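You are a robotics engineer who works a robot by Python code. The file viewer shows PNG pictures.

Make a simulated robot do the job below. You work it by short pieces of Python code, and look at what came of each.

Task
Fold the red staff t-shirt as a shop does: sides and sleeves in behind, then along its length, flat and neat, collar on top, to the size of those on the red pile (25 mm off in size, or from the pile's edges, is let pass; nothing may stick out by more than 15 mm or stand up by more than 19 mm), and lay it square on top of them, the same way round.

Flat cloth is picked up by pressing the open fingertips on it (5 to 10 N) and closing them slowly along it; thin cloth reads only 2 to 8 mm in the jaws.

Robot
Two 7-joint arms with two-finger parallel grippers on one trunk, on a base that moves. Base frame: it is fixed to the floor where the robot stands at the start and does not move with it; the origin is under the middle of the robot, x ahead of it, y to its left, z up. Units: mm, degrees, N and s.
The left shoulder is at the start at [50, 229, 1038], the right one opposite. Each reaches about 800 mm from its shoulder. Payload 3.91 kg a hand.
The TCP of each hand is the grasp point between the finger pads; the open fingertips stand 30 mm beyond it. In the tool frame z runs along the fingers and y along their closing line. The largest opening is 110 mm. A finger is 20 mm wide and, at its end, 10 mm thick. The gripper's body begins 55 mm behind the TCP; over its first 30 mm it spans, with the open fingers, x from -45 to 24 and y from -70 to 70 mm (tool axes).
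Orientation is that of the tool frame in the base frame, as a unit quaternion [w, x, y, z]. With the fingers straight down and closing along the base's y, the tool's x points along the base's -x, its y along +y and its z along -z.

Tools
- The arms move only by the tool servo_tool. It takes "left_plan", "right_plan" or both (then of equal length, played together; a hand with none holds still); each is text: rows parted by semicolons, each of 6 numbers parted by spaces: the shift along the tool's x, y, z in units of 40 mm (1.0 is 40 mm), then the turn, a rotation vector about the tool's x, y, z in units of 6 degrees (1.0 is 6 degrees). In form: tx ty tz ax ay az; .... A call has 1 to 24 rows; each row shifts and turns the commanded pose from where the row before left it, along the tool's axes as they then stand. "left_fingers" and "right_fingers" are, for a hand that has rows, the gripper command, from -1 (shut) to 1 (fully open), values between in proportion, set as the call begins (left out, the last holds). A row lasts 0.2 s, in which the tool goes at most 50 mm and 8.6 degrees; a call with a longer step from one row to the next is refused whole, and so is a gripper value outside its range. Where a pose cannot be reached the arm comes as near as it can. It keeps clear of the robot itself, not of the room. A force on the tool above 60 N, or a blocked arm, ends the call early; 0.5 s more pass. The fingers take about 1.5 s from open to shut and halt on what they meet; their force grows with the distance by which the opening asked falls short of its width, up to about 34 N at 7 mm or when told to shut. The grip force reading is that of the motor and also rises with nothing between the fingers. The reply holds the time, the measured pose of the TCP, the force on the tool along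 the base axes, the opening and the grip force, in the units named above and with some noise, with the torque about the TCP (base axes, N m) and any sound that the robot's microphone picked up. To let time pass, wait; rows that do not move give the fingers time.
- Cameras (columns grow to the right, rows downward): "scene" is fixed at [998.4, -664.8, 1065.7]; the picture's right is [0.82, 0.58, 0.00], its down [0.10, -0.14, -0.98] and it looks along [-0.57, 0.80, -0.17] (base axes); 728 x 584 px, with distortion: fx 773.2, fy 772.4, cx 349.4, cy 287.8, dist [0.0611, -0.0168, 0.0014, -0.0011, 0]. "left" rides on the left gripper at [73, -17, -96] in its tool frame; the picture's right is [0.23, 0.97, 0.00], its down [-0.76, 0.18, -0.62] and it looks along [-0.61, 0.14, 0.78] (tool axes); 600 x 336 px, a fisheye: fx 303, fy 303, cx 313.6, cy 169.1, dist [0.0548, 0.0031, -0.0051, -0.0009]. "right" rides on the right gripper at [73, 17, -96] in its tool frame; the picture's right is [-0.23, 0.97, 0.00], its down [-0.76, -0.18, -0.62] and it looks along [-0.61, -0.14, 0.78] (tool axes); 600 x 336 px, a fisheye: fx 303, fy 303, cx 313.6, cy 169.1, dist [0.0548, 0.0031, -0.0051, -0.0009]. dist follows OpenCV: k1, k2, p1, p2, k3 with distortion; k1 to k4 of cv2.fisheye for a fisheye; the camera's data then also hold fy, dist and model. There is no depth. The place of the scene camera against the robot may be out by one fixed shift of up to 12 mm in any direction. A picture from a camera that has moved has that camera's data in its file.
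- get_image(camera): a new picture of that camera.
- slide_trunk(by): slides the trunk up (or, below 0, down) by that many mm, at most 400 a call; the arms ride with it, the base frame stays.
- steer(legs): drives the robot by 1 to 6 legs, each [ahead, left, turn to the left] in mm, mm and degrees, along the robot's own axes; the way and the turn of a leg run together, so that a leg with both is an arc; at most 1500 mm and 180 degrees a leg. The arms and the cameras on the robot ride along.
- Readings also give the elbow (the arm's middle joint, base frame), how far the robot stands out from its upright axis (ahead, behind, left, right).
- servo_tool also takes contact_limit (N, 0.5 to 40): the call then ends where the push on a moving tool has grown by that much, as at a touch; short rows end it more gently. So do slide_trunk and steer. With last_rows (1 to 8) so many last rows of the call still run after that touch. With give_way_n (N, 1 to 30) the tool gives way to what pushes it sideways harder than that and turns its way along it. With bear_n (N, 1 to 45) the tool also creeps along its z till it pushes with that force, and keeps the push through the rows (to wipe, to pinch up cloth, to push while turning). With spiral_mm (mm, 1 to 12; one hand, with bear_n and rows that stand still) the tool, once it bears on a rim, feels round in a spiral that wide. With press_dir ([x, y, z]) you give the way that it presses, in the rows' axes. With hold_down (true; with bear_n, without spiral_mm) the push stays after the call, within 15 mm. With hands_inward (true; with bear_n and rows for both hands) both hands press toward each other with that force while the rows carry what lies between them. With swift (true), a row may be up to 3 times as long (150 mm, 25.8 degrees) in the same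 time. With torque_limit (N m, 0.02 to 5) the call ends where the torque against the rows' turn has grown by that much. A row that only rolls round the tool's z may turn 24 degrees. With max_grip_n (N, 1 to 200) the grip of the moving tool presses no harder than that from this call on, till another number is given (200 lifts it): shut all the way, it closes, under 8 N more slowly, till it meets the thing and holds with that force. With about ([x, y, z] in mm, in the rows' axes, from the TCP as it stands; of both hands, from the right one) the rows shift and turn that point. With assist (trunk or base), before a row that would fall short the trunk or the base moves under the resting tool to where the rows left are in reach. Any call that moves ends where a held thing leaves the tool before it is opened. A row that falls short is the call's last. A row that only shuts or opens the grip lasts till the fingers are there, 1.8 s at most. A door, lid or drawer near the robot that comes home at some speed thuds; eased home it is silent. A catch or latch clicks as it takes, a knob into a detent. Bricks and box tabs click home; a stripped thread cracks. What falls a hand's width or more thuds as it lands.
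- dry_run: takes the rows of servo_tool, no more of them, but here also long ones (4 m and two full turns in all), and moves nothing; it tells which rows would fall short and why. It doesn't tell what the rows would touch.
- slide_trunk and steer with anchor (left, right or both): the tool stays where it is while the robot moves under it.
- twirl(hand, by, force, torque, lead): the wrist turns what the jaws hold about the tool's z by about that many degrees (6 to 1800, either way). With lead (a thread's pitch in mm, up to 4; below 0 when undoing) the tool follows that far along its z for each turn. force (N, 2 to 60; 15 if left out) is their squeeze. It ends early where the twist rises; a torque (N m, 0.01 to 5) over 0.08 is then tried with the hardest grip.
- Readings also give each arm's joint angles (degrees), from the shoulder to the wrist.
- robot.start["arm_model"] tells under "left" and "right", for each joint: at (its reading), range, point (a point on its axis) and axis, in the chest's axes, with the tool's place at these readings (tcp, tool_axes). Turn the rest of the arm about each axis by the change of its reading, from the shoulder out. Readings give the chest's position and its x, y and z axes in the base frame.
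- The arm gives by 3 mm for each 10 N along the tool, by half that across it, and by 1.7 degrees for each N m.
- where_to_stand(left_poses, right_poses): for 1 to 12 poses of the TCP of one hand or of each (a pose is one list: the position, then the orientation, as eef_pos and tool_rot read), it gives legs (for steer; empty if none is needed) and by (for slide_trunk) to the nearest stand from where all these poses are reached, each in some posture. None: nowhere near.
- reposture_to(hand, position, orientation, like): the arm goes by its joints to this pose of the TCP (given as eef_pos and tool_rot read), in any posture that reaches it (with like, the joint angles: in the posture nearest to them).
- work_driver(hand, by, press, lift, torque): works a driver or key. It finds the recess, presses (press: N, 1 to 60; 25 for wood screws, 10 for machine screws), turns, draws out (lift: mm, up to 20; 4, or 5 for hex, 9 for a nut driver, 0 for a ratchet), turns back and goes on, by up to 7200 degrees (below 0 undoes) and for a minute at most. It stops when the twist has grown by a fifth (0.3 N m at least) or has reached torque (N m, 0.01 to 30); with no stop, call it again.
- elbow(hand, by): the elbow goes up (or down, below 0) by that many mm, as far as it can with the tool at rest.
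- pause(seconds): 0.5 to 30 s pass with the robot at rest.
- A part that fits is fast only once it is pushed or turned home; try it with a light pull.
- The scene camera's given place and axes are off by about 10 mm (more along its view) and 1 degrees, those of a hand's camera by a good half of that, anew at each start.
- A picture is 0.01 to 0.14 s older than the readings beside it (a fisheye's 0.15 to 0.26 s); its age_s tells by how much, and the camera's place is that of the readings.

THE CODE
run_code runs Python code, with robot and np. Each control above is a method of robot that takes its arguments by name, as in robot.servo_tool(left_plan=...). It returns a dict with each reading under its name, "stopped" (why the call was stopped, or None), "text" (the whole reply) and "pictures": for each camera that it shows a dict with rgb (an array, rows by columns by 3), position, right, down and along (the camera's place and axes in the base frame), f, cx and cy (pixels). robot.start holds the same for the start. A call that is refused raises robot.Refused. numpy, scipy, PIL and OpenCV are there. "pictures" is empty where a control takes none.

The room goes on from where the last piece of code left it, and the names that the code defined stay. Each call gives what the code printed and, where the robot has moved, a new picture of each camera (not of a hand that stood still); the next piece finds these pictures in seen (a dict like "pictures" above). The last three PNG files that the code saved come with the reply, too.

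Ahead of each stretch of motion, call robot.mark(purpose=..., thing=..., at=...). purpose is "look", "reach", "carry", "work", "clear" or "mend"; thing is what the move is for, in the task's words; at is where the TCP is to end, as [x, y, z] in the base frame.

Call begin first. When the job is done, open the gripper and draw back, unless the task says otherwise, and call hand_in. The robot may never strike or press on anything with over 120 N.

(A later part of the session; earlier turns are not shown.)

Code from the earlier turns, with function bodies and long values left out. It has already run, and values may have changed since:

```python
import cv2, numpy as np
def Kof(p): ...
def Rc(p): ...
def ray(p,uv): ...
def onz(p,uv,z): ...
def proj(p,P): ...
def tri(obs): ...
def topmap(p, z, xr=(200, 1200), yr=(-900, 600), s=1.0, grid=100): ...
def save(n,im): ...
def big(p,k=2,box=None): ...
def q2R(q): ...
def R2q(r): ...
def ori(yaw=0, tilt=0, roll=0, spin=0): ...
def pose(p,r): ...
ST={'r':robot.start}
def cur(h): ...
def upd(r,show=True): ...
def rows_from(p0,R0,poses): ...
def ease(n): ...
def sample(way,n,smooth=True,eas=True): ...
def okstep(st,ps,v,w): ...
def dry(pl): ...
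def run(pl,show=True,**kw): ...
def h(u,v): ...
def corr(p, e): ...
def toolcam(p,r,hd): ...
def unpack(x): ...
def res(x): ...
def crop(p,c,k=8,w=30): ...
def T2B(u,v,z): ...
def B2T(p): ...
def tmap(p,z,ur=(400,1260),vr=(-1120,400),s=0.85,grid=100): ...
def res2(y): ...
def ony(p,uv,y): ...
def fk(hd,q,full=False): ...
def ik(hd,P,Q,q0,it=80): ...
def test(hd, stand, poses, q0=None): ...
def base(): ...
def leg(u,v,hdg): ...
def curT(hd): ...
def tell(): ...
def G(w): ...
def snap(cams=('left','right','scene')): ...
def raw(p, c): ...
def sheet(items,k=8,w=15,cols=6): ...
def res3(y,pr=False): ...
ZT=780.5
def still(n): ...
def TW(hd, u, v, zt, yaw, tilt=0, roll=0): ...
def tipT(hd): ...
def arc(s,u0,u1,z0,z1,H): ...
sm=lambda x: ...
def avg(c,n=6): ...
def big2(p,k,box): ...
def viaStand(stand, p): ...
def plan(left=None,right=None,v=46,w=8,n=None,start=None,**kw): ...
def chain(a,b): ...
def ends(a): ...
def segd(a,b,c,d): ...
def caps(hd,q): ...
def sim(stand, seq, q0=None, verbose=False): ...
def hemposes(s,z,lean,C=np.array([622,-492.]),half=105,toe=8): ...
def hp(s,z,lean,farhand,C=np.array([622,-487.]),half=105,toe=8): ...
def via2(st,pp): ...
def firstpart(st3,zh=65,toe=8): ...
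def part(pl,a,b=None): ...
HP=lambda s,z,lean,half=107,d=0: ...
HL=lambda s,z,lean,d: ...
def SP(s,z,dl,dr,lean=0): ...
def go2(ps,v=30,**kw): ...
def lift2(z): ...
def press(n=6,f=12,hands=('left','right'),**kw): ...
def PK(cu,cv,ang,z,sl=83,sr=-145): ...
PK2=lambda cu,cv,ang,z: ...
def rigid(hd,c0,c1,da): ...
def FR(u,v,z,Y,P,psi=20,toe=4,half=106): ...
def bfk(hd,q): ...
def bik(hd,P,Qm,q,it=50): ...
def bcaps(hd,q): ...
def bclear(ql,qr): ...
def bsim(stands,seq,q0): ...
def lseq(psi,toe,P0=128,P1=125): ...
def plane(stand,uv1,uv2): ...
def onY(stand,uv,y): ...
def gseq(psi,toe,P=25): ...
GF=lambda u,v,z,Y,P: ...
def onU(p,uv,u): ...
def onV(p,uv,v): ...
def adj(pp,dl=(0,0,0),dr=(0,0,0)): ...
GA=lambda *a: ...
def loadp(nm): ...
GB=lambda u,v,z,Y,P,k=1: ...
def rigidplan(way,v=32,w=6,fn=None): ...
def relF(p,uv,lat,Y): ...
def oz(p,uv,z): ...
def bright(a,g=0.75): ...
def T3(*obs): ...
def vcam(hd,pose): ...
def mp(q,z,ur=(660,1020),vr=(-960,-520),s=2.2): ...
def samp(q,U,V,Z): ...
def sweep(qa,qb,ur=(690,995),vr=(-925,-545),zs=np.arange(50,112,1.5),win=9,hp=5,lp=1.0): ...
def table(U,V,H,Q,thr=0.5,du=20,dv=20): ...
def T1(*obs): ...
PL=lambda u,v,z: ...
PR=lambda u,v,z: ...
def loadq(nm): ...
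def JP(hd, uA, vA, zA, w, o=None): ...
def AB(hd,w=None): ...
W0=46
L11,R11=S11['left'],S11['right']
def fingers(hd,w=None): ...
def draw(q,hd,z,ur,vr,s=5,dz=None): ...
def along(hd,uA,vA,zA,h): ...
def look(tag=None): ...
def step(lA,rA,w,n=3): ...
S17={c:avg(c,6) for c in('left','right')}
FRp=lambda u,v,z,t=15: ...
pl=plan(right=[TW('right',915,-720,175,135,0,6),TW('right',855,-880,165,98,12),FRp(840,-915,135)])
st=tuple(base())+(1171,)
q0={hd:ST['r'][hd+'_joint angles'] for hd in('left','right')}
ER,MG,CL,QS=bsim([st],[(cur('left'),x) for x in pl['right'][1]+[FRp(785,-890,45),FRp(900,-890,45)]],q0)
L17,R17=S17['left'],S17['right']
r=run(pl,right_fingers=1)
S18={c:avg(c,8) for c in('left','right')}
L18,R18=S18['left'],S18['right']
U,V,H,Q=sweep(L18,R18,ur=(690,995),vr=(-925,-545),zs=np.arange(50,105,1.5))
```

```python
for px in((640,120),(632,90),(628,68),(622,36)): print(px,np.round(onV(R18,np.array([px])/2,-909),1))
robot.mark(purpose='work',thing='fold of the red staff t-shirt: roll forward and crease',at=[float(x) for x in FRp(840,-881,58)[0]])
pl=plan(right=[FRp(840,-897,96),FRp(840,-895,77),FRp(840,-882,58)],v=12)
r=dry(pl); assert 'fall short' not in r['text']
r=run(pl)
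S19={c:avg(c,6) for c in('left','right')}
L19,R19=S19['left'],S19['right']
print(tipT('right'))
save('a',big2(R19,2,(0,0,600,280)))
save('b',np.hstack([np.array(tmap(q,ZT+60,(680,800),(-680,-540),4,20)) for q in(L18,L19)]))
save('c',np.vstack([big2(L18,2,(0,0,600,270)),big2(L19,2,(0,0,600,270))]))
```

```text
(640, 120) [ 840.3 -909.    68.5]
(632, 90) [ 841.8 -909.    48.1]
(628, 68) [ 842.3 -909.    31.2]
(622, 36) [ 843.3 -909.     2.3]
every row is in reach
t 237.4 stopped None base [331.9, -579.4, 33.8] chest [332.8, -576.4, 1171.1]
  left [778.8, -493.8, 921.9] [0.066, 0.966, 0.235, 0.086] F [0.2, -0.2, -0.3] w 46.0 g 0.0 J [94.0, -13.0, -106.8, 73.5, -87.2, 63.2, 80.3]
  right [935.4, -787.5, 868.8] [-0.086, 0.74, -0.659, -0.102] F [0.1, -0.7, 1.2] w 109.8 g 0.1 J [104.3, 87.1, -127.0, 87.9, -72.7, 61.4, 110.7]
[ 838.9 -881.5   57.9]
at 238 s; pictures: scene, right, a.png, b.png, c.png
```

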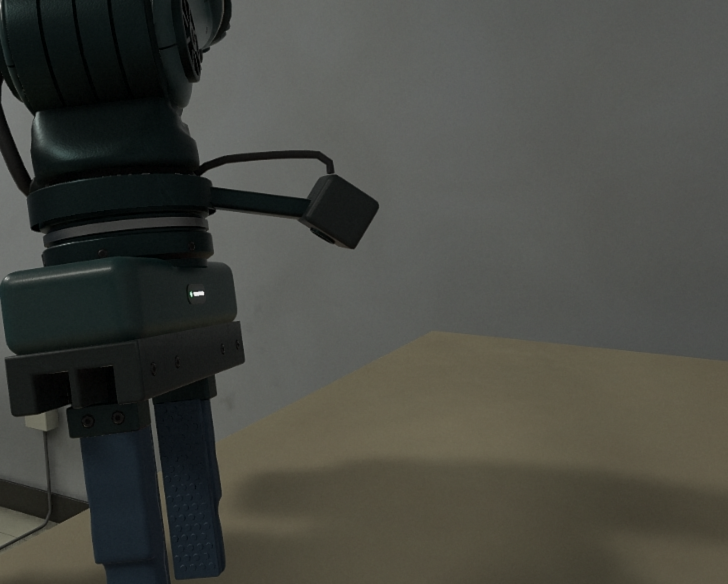

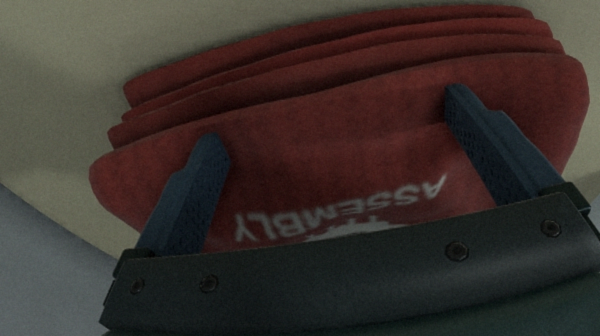

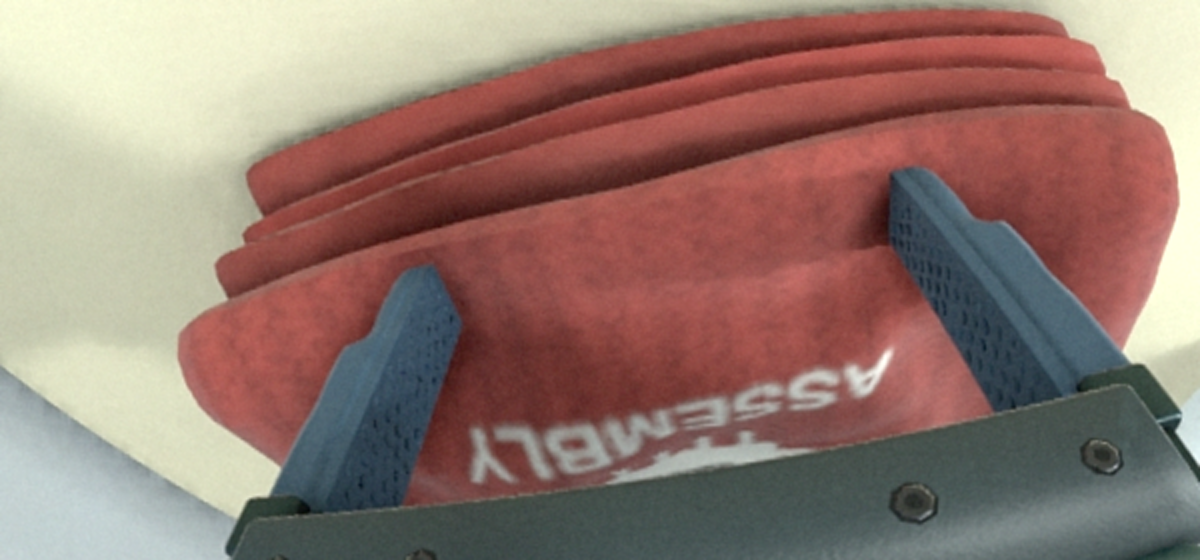

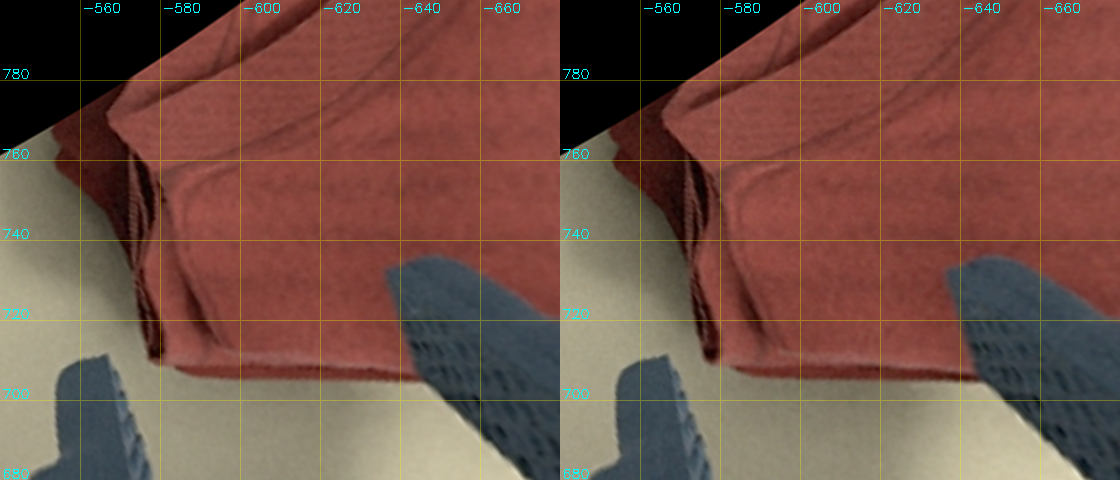

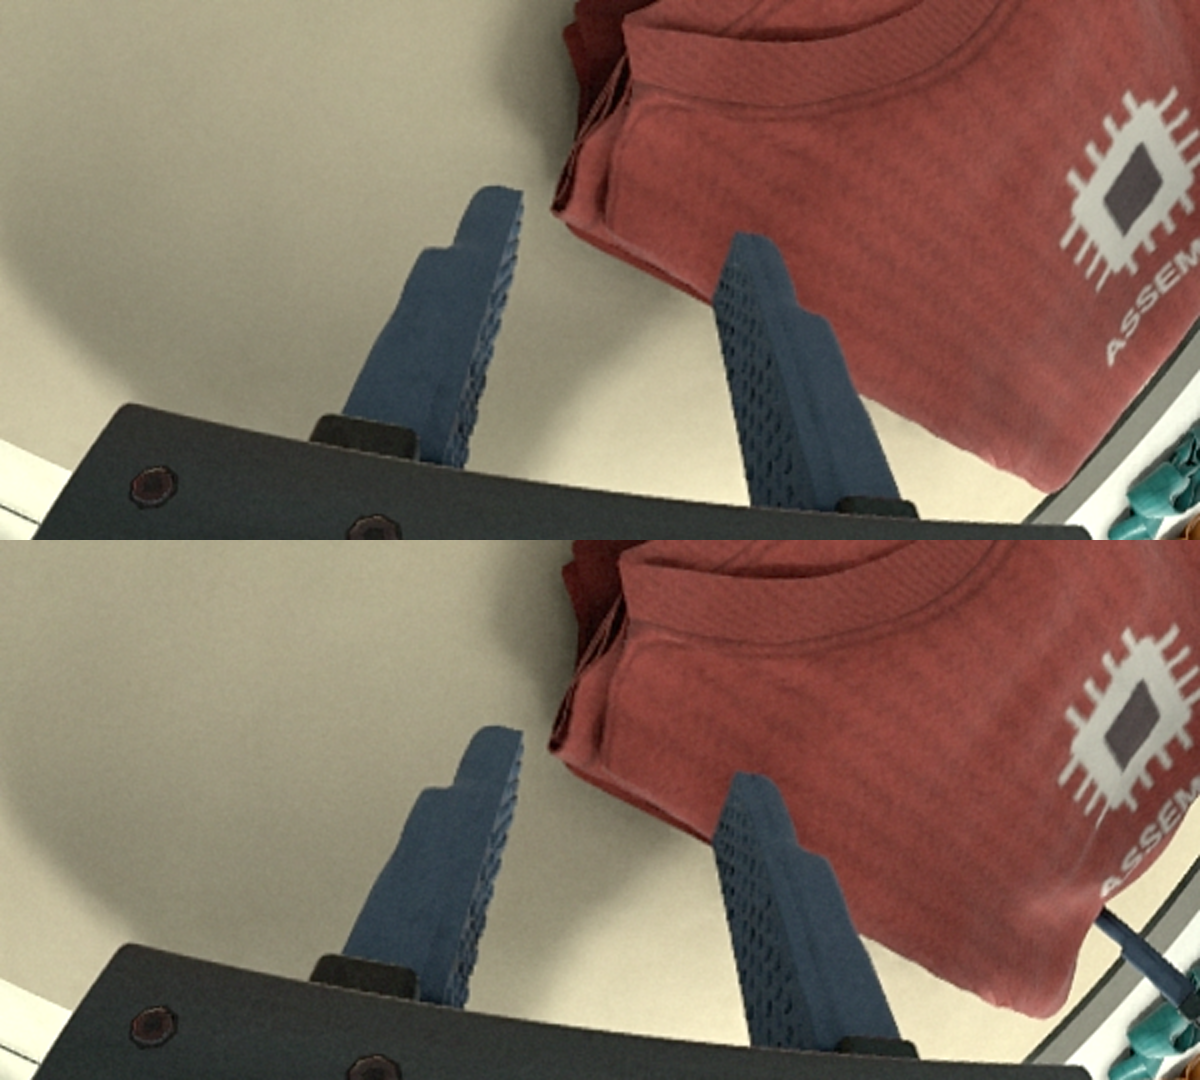

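```python
pl=plan(right=[FRp(840,-872,55)],v=5)
r=run(pl)
S20={c:avg(c,6) for c in('left','right')}
L20,R20=S20['left'],S20['right']
print(tipT('right'))
save('a',big2(R20,2,(0,0,600,280)))
save('b',np.hstack([np.array(tmap(q,ZT+60,(680,800),(-680,-540),4,20)) for q in(L19,L20)]))
save('c',np.vstack([big2(L19,2,(0,0,600,270)),big2(L20,2,(0,0,600,270))]))
```

```text
t 238.9 stopped None base [331.9, -579.4, 33.8] chest [332.8, -576.4, 1171.1]
  left [778.7, -493.9, 922.0] [0.066, 0.966, 0.235, 0.086] F [0.1, -0.1, -0.2] w 46.0 g 0.0 J [94.0, -13.0, -106.8, 73.5, -87.2, 63.2, 80.3]
  right [935.9, -777.5, 866.1] [-0.089, 0.741, -0.658, -0.097] F [-0.1, -1.3, 0.8] w 109.8 g 0.1 J [103.7, 86.1, -127.0, 88.9, -73.5, 59.7, 112.5]
[ 840.8 -871.7   55.1]
at 240 s; pictures: scene, right, a.png, b.png, c.png
```

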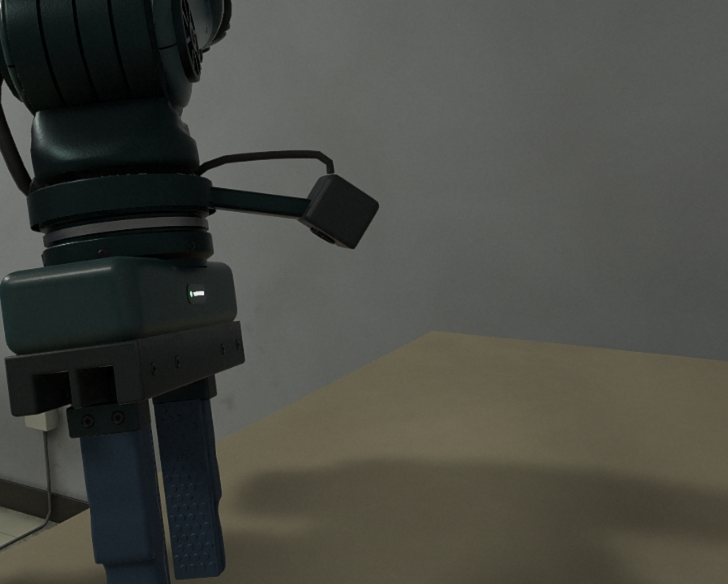

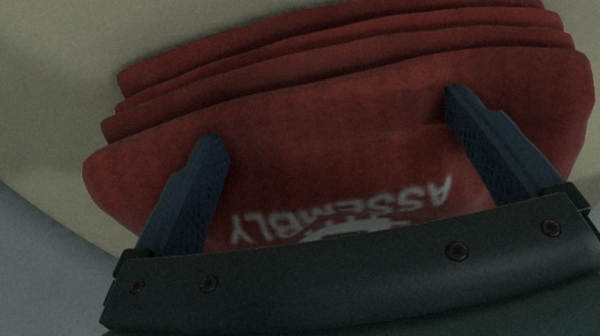

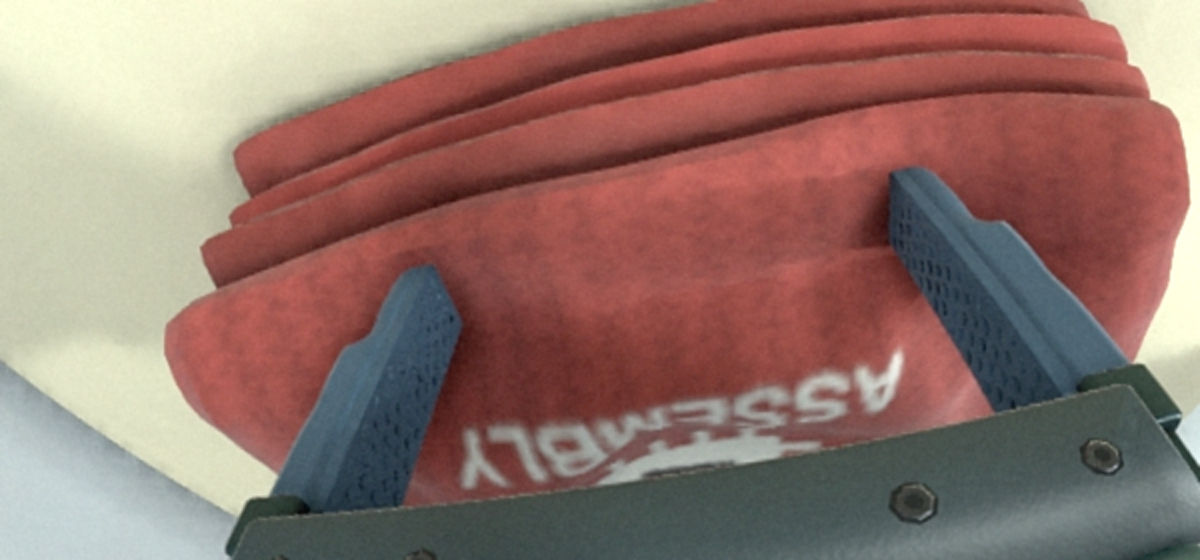

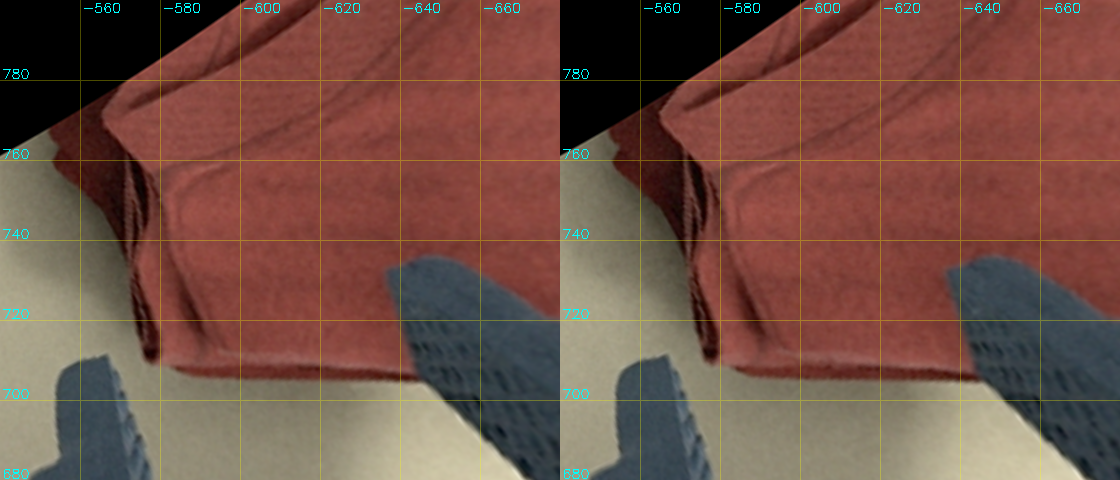

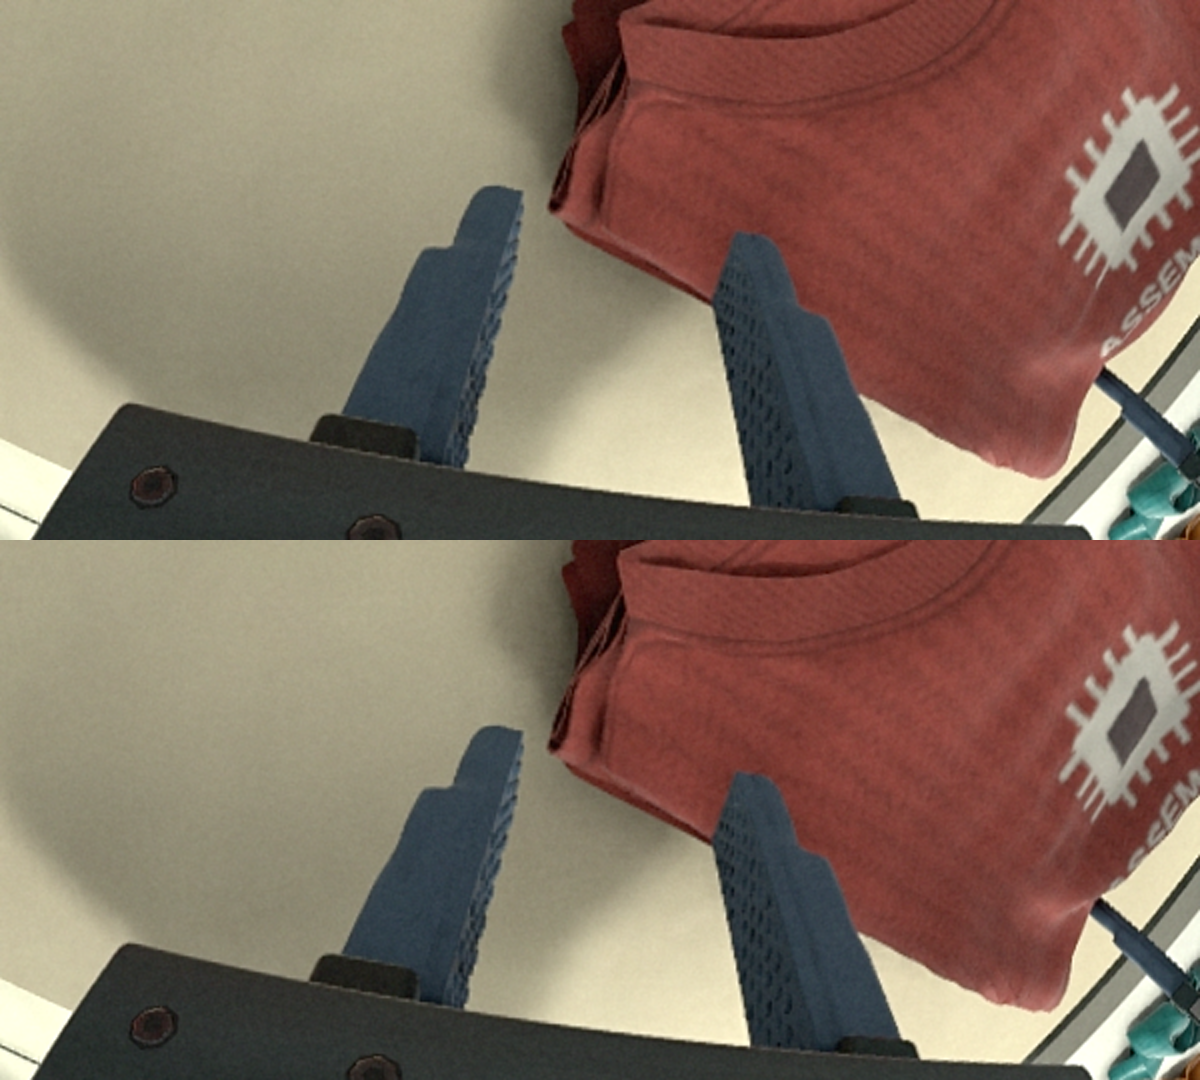

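```python
q0={hd:ST['r'][hd+'_joint angles'] for hd in('left','right')}
b0=base(); print(b0)
c0=(cur('left'),cur('right'))
seq=[c0,(TW('left',790,-590,120,-125,0,4),c0[1]),(PL(840,-615,100),c0[1]),(PL(840,-615,48),FRp(840,-872,35)),(PL(840,-592,48),FRp(840,-872,35)),(PL(840,-592,40),FRp(900,-895,35,8)),(PL(840,-592,40),FRp(780,-895,35,8)),
     (TW('left',780,-650,110,-135,0),TW('right',760,-860,110,135,0)),(TW('left',722,-650,40,-180,0),TW('right',722,-840,40,180,0)),(TW('left',955,-650,40,-180,-22),TW('right',955,-840,40,180,-22))]
stands=[(268,v,h,z) for v in(-613,-640) for h in(0,6,12) for z in(1171,1100)]
ER,MG,CL,QS=bsim(stands,seq,q0)
for i,s in enumerate(stands): print(s,'er',np.round(ER[:,i]).astype(int).tolist(),'mg',np.round(MG[:,i]).astype(int).tolist(),'cl',np.round(CL[:,i].min()))
print(np.round(QS[:,0]).astype(int))
```

```text
[ 263.4 -613.6   27.2]
(268, -613, 0, 1171) er [0, 0, 0, 0, 0, 0, 0, 0, 0, 22] mg [25, 25, 18, 15, 18, 7, 17, 25, 28, 0] cl 46.0
(268, -613, 0, 1100) er [0, 0, 0, 0, 0, 0, 0, 0, 0, 6] mg [27, 27, 19, 18, 20, 12, 20, 25, 29, -2] cl 46.0
(268, -613, 6, 1171) er [0, 0, 0, 0, 0, 0, 0, 0, 0, 66] mg [29, 28, 9, 4, 9, 9, 9, 15, 20, -4] cl 46.0
(268, -613, 6, 1100) er [0, 0, 0, 0, 0, 0, 0, 0, 0, 80] mg [31, 28, 10, 10, 14, 13, 13, 16, 21, 1] cl 46.0
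(268, -613, 12, 1171) er [0, 0, 63, 91, 50, 63, 62, 0, 0, 159] mg [31, 18, 1, 1, 1, 1, 1, 5, 12, 1] cl 46.0
(268, -613, 12, 1100) er [0, 0, 47, 54, 18, 21, 21, 0, 0, 97] mg [32, 19, 1, 1, 1, 1, 1, 5, 13, -3] cl 46.0
(268, -640, 0, 1171) er [0, 0, 0, 0, 0, 0, 0, 0, 0, 8] mg [26, 26, 20, 18, 20, 9, 19, 29, 33, -3] cl 46.0
(268, -640, 0, 1100) er [0, 0, 0, 0, 0, 0, 0, 0, 0, 0] mg [28, 28, 21, 21, 23, 13, 22, 28, 34, 3] cl 46.0
(268, -640, 6, 1171) er [0, 0, 0, 0, 0, 0, 0, 0, 0, 47] mg [30, 30, 13, 10, 13, 12, 12, 20, 25, 1] cl 46.0
(268, -640, 6, 1100) er [0, 0, 0, 0, 0, 0, 0, 0, 0, 50] mg [32, 30, 15, 14, 16, 16, 16, 21, 26, 1] cl 46.0
(268, -640, 12, 1171) er [0, 0, 18, 39, 10, 14, 14, 0, 0, 69] mg [33, 23, 1, 1, 1, 0, 0, 10, 17, -3] cl 46.0
(268, -640, 12, 1100) er [0, 0, 3, 11, 0, 0, 0, 0, 0, 63] mg [35, 23, 1, 1, 6, 6, 6, 11, 18, -2] cl 46.0
[[  92   24 -104  104 -102   69  103   83   39 -101   62  -73   68  108]
 [  90   14  -99   77  -90   77  118   81   40  -98   62  -75   69  108]
 [  86   -1  -98   47  -87   81  138   80   40  -95   62  -77   70  108]
 [  80   -3  -98   42  -91   77  136   77   39  -94   60  -78   69  108]
 [  80    2  -97   47  -93   78  136   76   39  -92   60  -79   70  108]
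 [  78    1  -96   46  -94   77  136   77   21  -92   26  -81   76   93]
 [  78    1  -95   46  -95   78  136   76   50  -94   81  -89   70  121]
 [  86    2  -96   65  -91   83  108   87   48  -96   94  -93   82   91]
 [  80    5 -101   77  -98   77   74   79   48  -99  100 -100   75   53]
 [  75  -19  -94   12 -108   56   38   77   23  -93   48 -105   56   30]]
at 240 s; pictures: none, as the robot has not moved
```

```python
robot.mark(purpose='reach',thing='collar end of the red staff t-shirt',at=[float(x) for x in PL(840,-615,100)[0]])
lg=leg(272,-632,0); print(lg)
r=upd(robot.steer(legs=[lg],anchor='both'),True)
print(base(),tipT('left'),tipT('right'))
```

```text
[4.1, -20.1, -27.23]
t 244.4 stopped None base [345.7, -597.2, 6.7] chest [344.7, -594.3, 1170.8]
  left [779.5, -492.3, 922.0] [0.07, 0.966, 0.234, 0.086] F [0.7, -0.3, 0.2] w 46.0 g 0.0 J [101.4, 24.3, -115.1, 106.6, -96.1, 59.3, 104.2]
  right [937.4, -775.8, 866.0] [-0.088, 0.744, -0.656, -0.096] F [-0.1, -0.9, 0.7] w 109.8 g 0.0 J [90.5, 37.4, -116.2, 65.5, -63.0, 60.9, 108.6]
[ 275.1 -632.9    0.1] [ 723.6 -581.8  113.2] [ 842.5 -870.3   55. ]
at 244 s; pictures: scene
```

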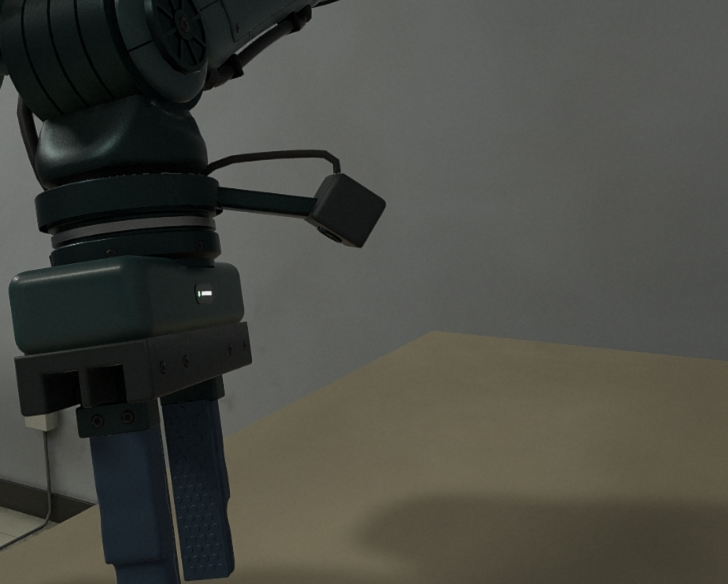

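```python
pl=plan(left=[TW('left',785,-595,125,-125,-2,4),PL(842,-618,100)],right=[FRp(841,-872,48),FRp(840,-873,42)],v=30)
r=dry(pl); assert 'fall short' not in r['text']
r=run(pl,left_fingers=1)
S21={c:avg(c,6) for c in('left','right')}
L21,R21=S21['left'],S21['right']
print(tipT('left'),tipT('right'))
save('a',np.vstack([big2(L21,2,(0,0,600,280)),big2(R21,2,(0,0,600,280))]))
save('b',draw(L21,'left',62,(680,1000),(-720,-530),3))
```

```text
every row is in reach
t 247.0 stopped None base [345.6, -597.2, 6.7] chest [344.3, -594.0, 1170.8]
  left [906.0, -517.4, 909.6] [0.001, 0.665, 0.747, 0.0] F [0.4, -0.2, 0.0] w 109.8 g 0.1 J [91.5, 0.9, -110.5, 51.8, -75.8, 74.9, 138.5]
  right [935.4, -778.2, 854.6] [-0.089, 0.741, -0.659, -0.095] F [0.1, -0.4, 3.1] w 109.8 g 0.1 J [89.3, 37.6, -116.3, 65.4, -63.3, 59.5, 108.7]
[ 840.8 -617.8  100.1] [ 840.3 -872.4   43.6]
at 247 s; pictures: scene, right, left, a.png, b.png
```

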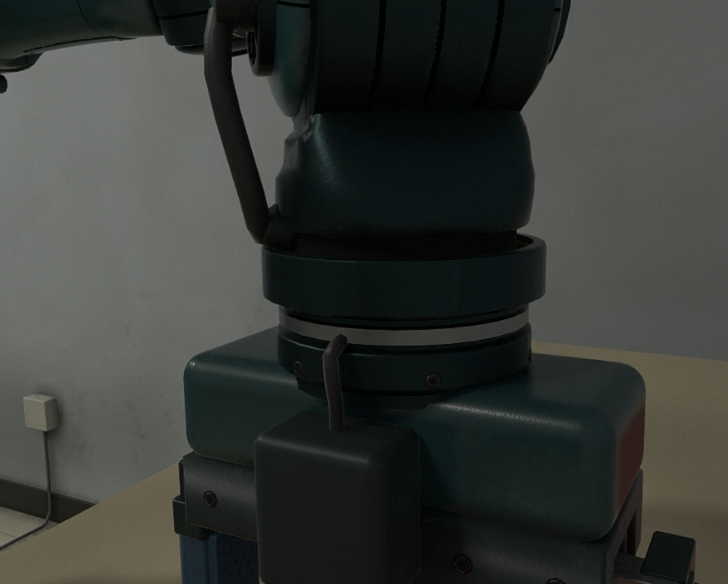

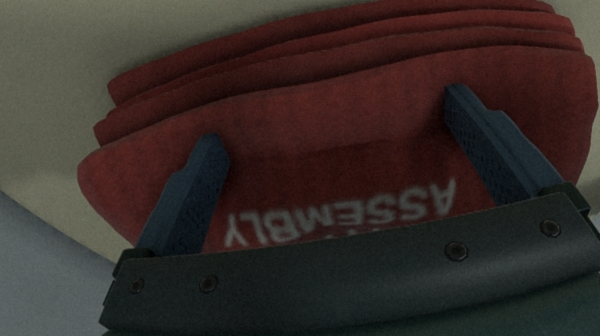

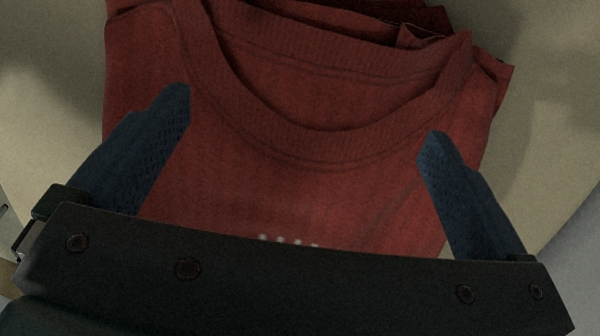

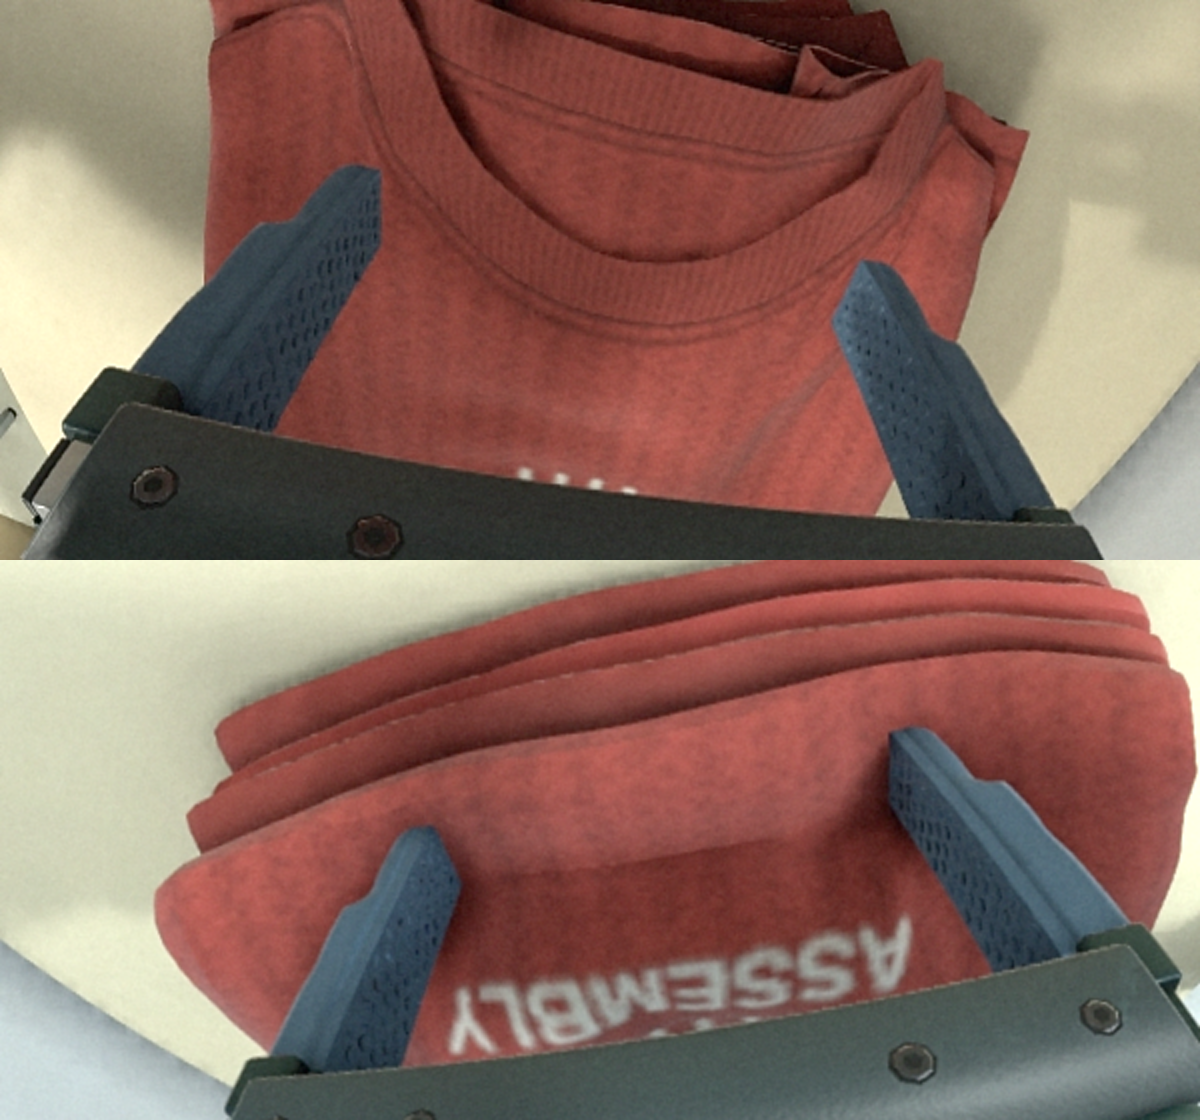

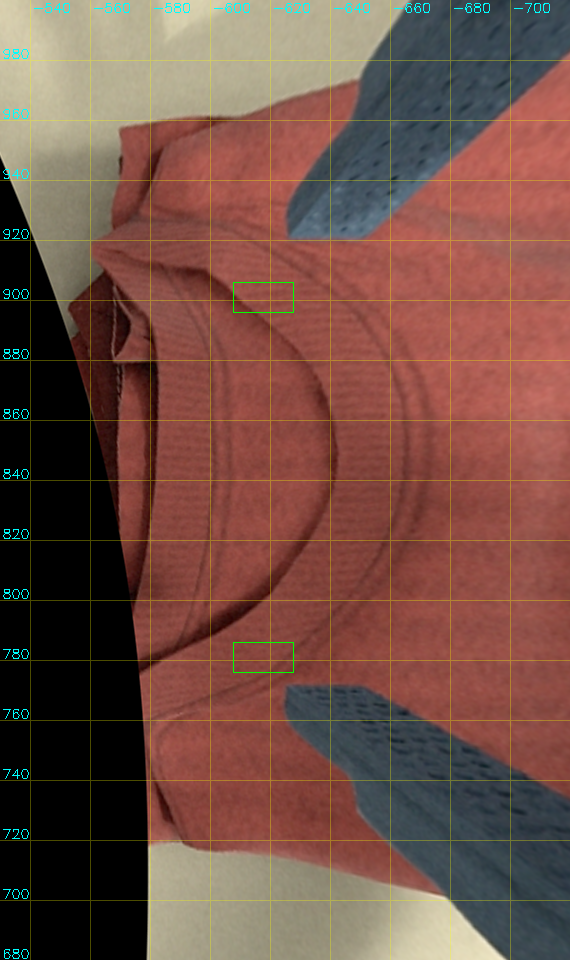

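```python
robot.mark(purpose='work',thing='red staff t-shirt: draw the top layer smooth over the hem',at=[float(x) for x in PL(844,-604,47)[0]])
pl=plan(left=[PL(844,-618,66),PL(844,-615,47)],v=14)
r=run(pl)
S22={c:avg(c,6) for c in('left','right')}
pl=plan(left=[PL(844,-604,47)],v=4)
r=run(pl)
S23={c:avg(c,6) for c in('left','right')}
print(tipT('left'),tipT('right'))
save('a',np.vstack([big2(S22['left'],2,(0,0,600,250)),big2(S23['left'],2,(0,0,600,250))]))
save('b',np.hstack([np.array(tmap(q['left'],ZT+56,(690,990),(-660,-530),3,20)) for q in(S21,S22,S23)]))
save('c',np.vstack([big2(S22['right'],2,(0,0,600,270)),big2(S23['right'],2,(0,0,600,270))]))
```

```text
t 248.6 stopped None base [345.6, -597.2, 6.7] chest [344.2, -594.1, 1170.8]
  left [909.8, -514.3, 857.1] [0.002, 0.665, 0.747, 0.0] F [0.9, -0.7, 1.5] w 109.8 g 0.1 J [85.5, -1.4, -112.0, 45.7, -77.5, 71.1, 135.6]
  right [935.4, -778.3, 854.5] [-0.089, 0.74, -0.66, -0.094] F [0.2, -0.2, 3.1] w 109.8 g 0.1 J [89.3, 37.6, -116.3, 65.4, -63.3, 59.5, 108.7]
t 249.8 stopped None base [345.6, -597.2, 6.7] chest [344.2, -594.1, 1170.8]
  left [907.9, -502.6, 856.0] [-0.001, 0.665, 0.747, 0.001] F [0.8, -1.3, 1.2] w 109.8 g 0.1 J [85.8, 0.4, -112.3, 47.7, -77.8, 70.9, 135.8]
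  right [935.3, -778.2, 854.5] [-0.089, 0.741, -0.659, -0.095] F [0.1, -0.2, 3.0] w 109.8 g 0.0 J [89.3, 37.6, -116.3, 65.4, -63.3, 59.5, 108.7]
[ 844.4 -603.2   46.5] [ 840.2 -872.4   43.5]
at 250 s; pictures: scene, left, a.png, b.png, c.png
```

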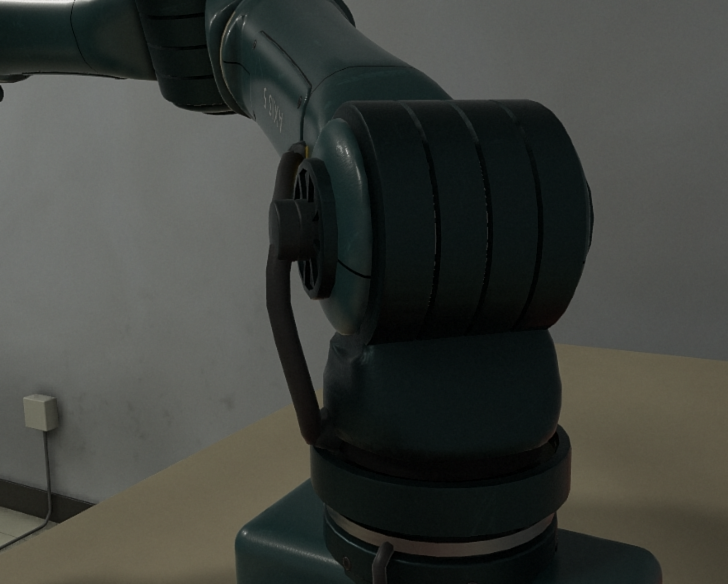

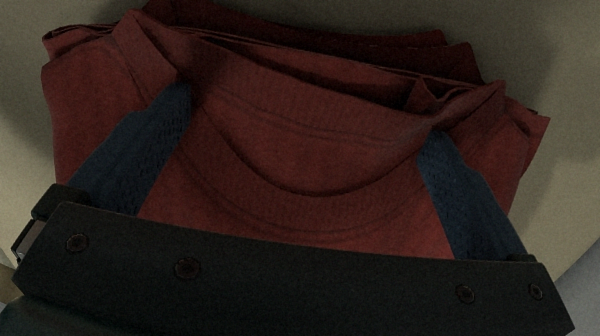

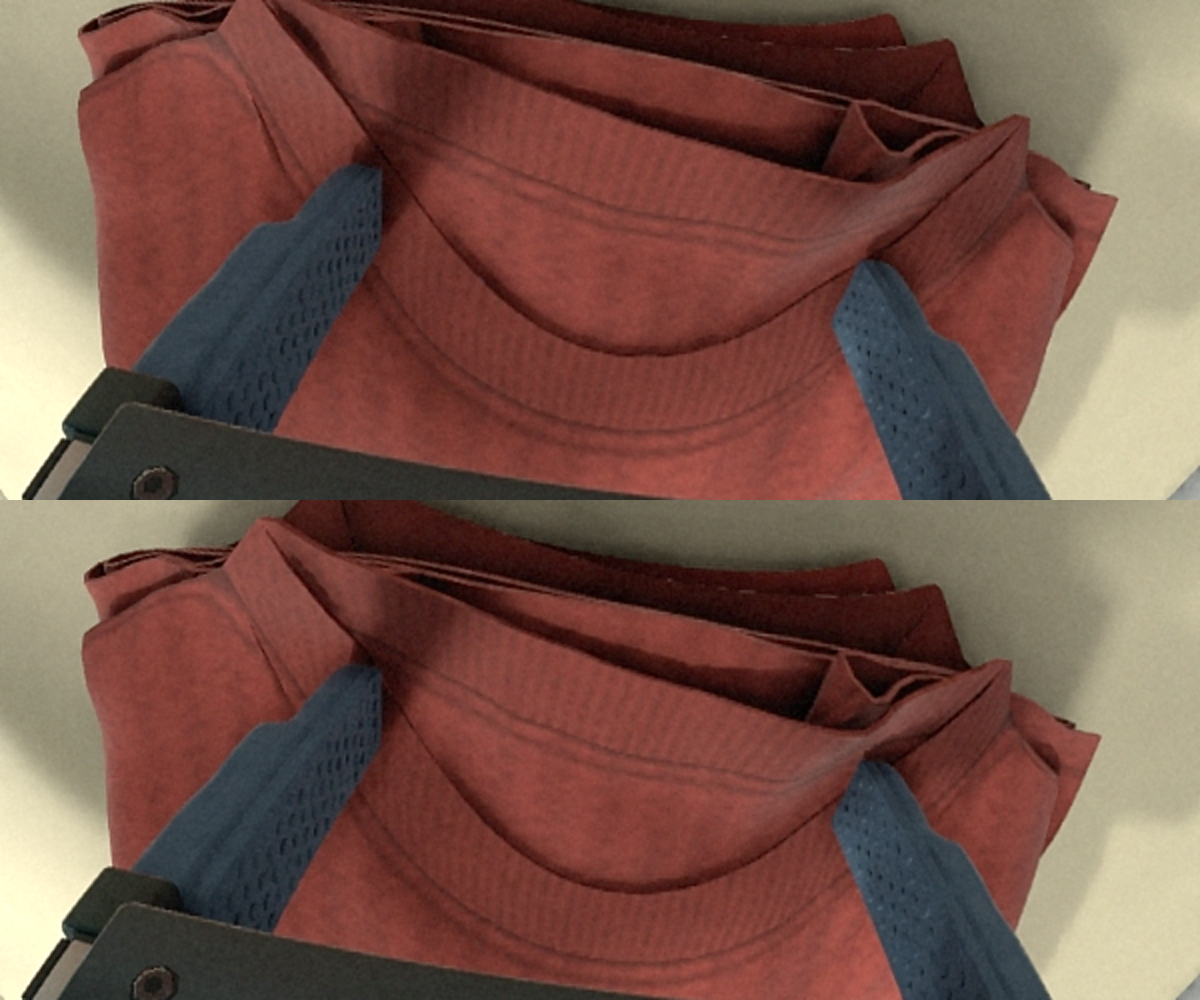

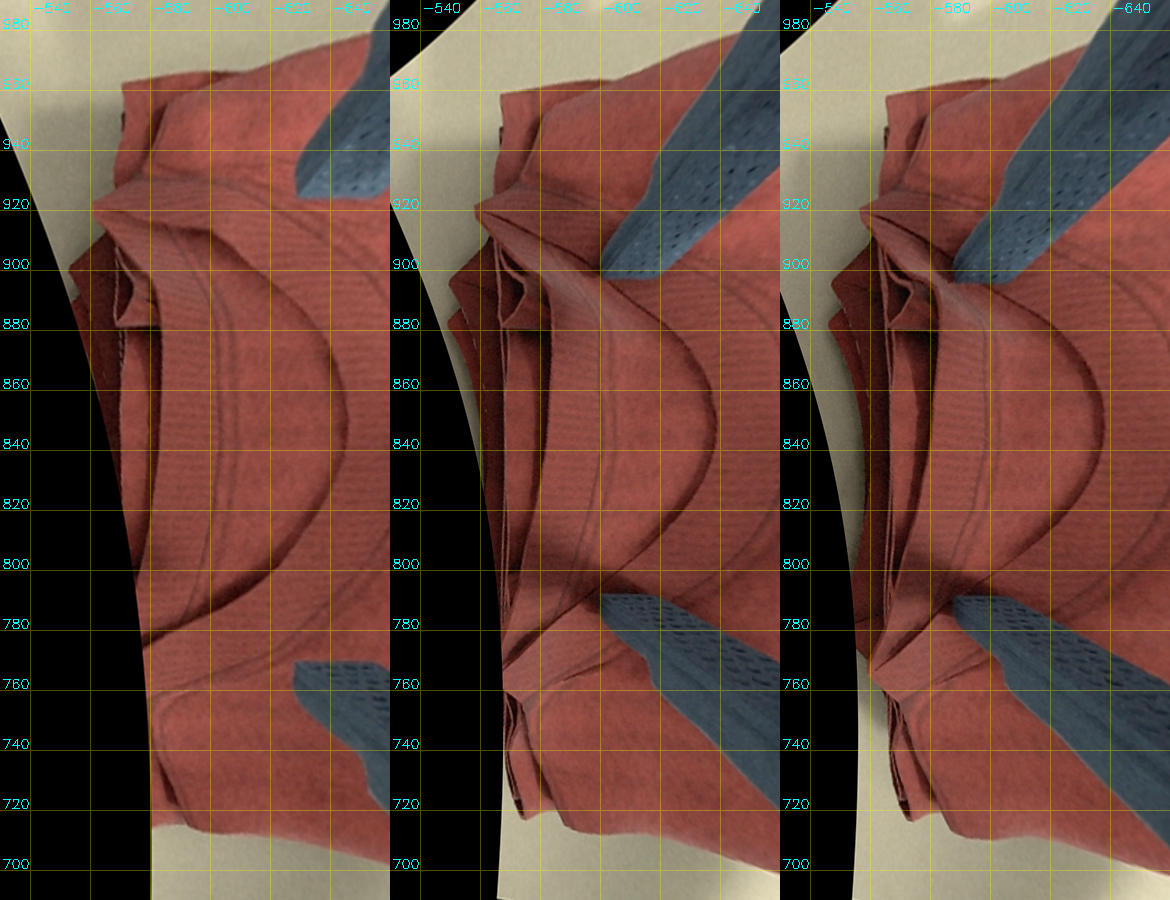

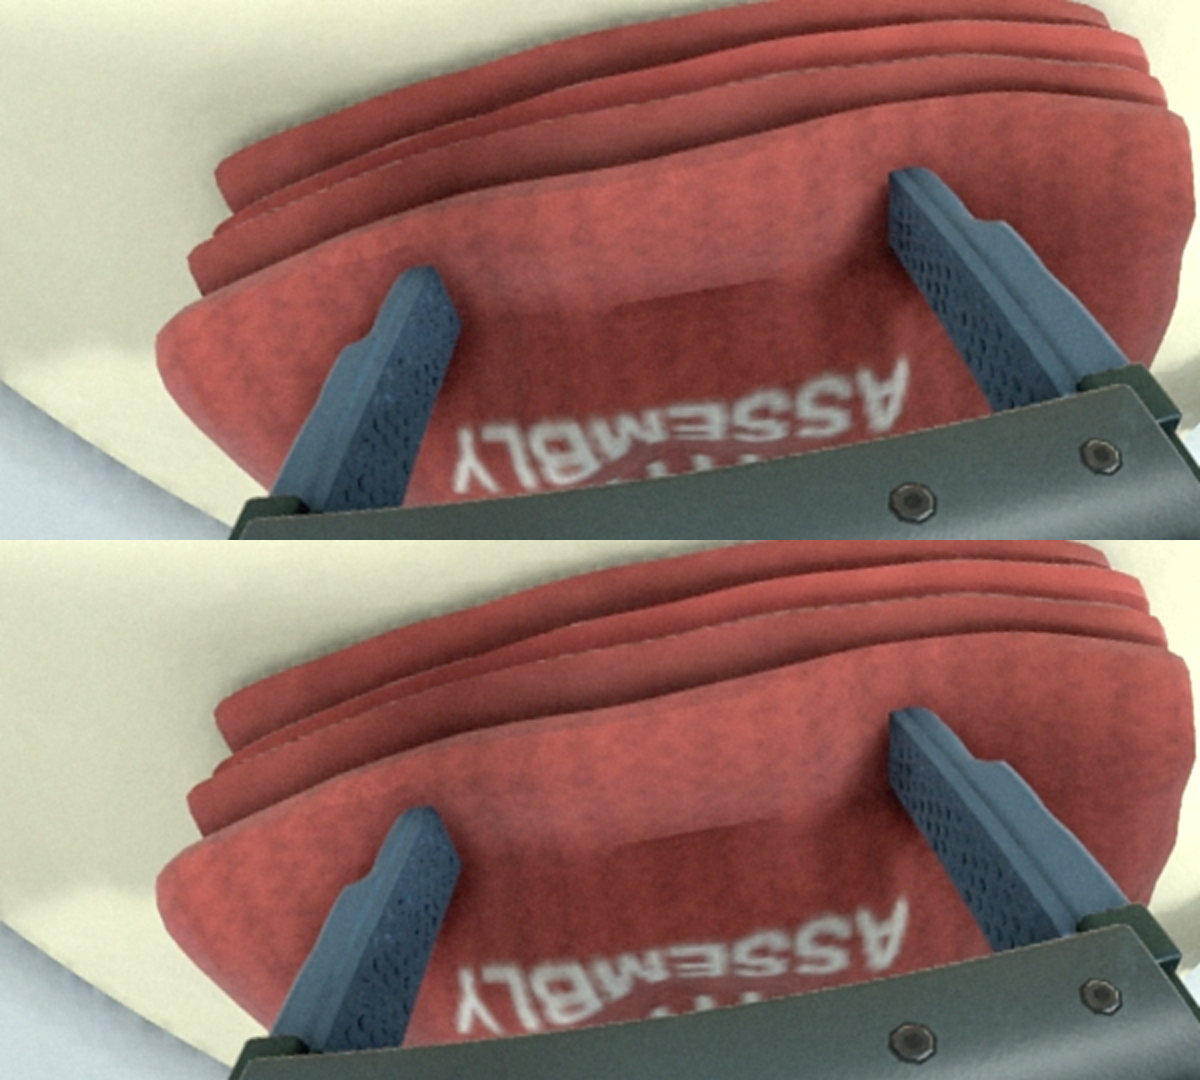

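```python
OC=(-180,-10,62)
def CP(u,v,z,o=OC): return TW('left',u,v,z,*o)
print(np.round(ori(*OC).as_matrix().T,2))
pl=plan(left=[PL(844,-603,95),TW('left',842,-570,125,-135,-5,28),CP(836,-548,88)],v=36)
seq=[(x,cur('right')) for x in pl['left'][1]+[CP(840,-575,72),CP(842,-606,70),CP(842,-585,75)]]
st=tuple(base())+(1171,); q0={hd:ST['r'][hd+'_joint angles'] for hd in('left','right')}
ER,MG,CL,QS=bsim([st],seq,q0); print(len(seq),np.round(ER[:,0].max(),1),np.round(MG[:,0]),np.round(CL[:,0].min()),np.round(QS[-2,0,:7]))
r=dry({'left':(pl['left'][0],[s[0] for s in seq])})
print(sim(st,seq[-2:-1],{'left':QS[-2,0,:7],'right':QS[-2,0,7:]},True)[:4])
def lowest(ps):
    p_,o=ps; pts=[[x,y,z] for x in(-45,24) for y in(-70,70) for z in(-55,-85,-110)]+[[x,y,-96+dz] for x in(55,98) for y in(-42,8) for dz in(-25,25)]+[[-70,y,z] for y in(-25,25) for z in(-60,-115)]
    T=np.array([B2T(p_+o.apply(q)) for q in pts])-[0,0,ZT]; return np.round(T[T[:,2].argmin()])
print([lowest(s[0]).tolist() for s in seq[::3]+seq[-3:]])
```

```text
[[ 1.   0.1  0.1]
 [ 0.  -0.5  0.9]
 [ 0.2 -0.9 -0.5]]
19 0.0 [20. 22. 26. 27. 27. 27. 27. 27. 27. 27. 27. 27. 27. 27. 27. 27. 27. 27. 27.] 219.0 [ 53.  30. -67.  68. -60.  46.   9.]
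every row is in reach
left [ 836.8 -579.9  863.4] e 0.0 [ 53.  30. -67.  68. -60.  46.   9.] elb z 1009
right [ 840.1 -880.2  854.5] e 0.0 [ 74.  40. -87.  66. -85.  72. 113.] elb z 1102
   clear 290
(np.float64(0.0009707926028039715), np.float64(43.36999738750961), np.float64(289.8641034964975), np.float64(65.50834161703615))
[[774.0, -648.0, 155.0], [770.0, -551.0, 182.0], [735.0, -563.0, 172.0], [739.0, -512.0, 149.0], [756.0, -471.0, 106.0], [777.0, -448.0, 61.0], [783.0, -485.0, 48.0], [781.0, -475.0, 45.0], [783.0, -506.0, 43.0], [783.0, -485.0, 48.0]]
at 250 s; pictures: scene
```

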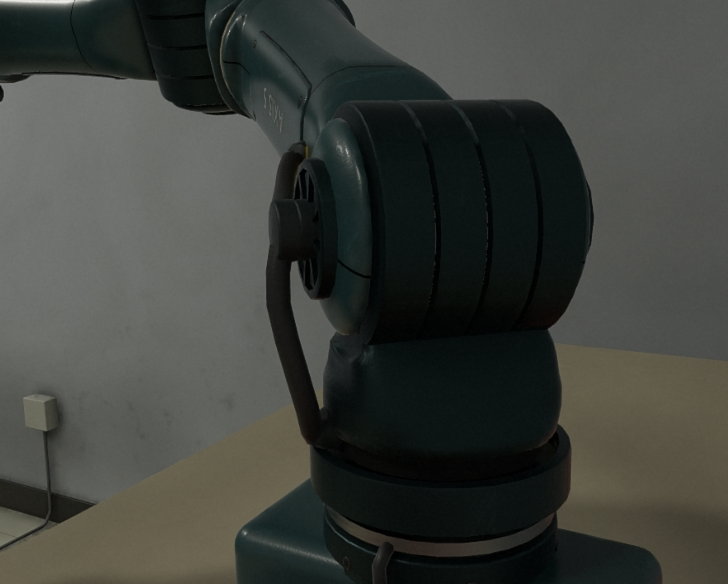

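```python
OC=(-180,-8,65)
robot.mark(purpose='reach',thing='back of the collar of the red staff t-shirt',at=[float(x) for x in CP(838,-548,80,OC)[0]])
pl=plan(left=[PL(844,-603,95),TW('left',842,-570,125,-135,-5,28),CP(836,-545,82,OC)],v=36)
r=run(part(pl,0,2),False)
r=run(part(pl,2),left_fingers=G(32))
S24={c:avg(c,8) for c in('left','right')}
L24=S24['left']
print(tipT('left'),np.round(B2T(L24['position'])-[0,0,ZT]))
save('a',big2(L24,2,(0,0,600,336)))
save('b',np.ascontiguousarray(np.rot90(big2(L24,4,(230,0,480,240)),1)))
```

```text
t 254.3 stopped None base [345.6, -597.2, 6.7] chest [344.3, -594.0, 1171.3]
  left [885.2, -420.0, 874.7] [0.532, 0.838, 0.087, 0.087] F [0.1, -0.5, 0.7] w 31.5 g 0.0 J [57.0, 36.9, -73.6, 66.5, -43.0, 50.9, -1.6]
  right [935.3, -778.3, 854.4] [-0.089, 0.74, -0.66, -0.095] F [-0.1, -0.5, 2.9] w 109.8 g 0.0 J [89.2, 37.6, -116.4, 65.4, -63.3, 59.4, 108.7]
[ 835.4 -545.5   82.6] [ 888. -422.  124.]
at 254 s; pictures: scene, left, a.png, b.png
```

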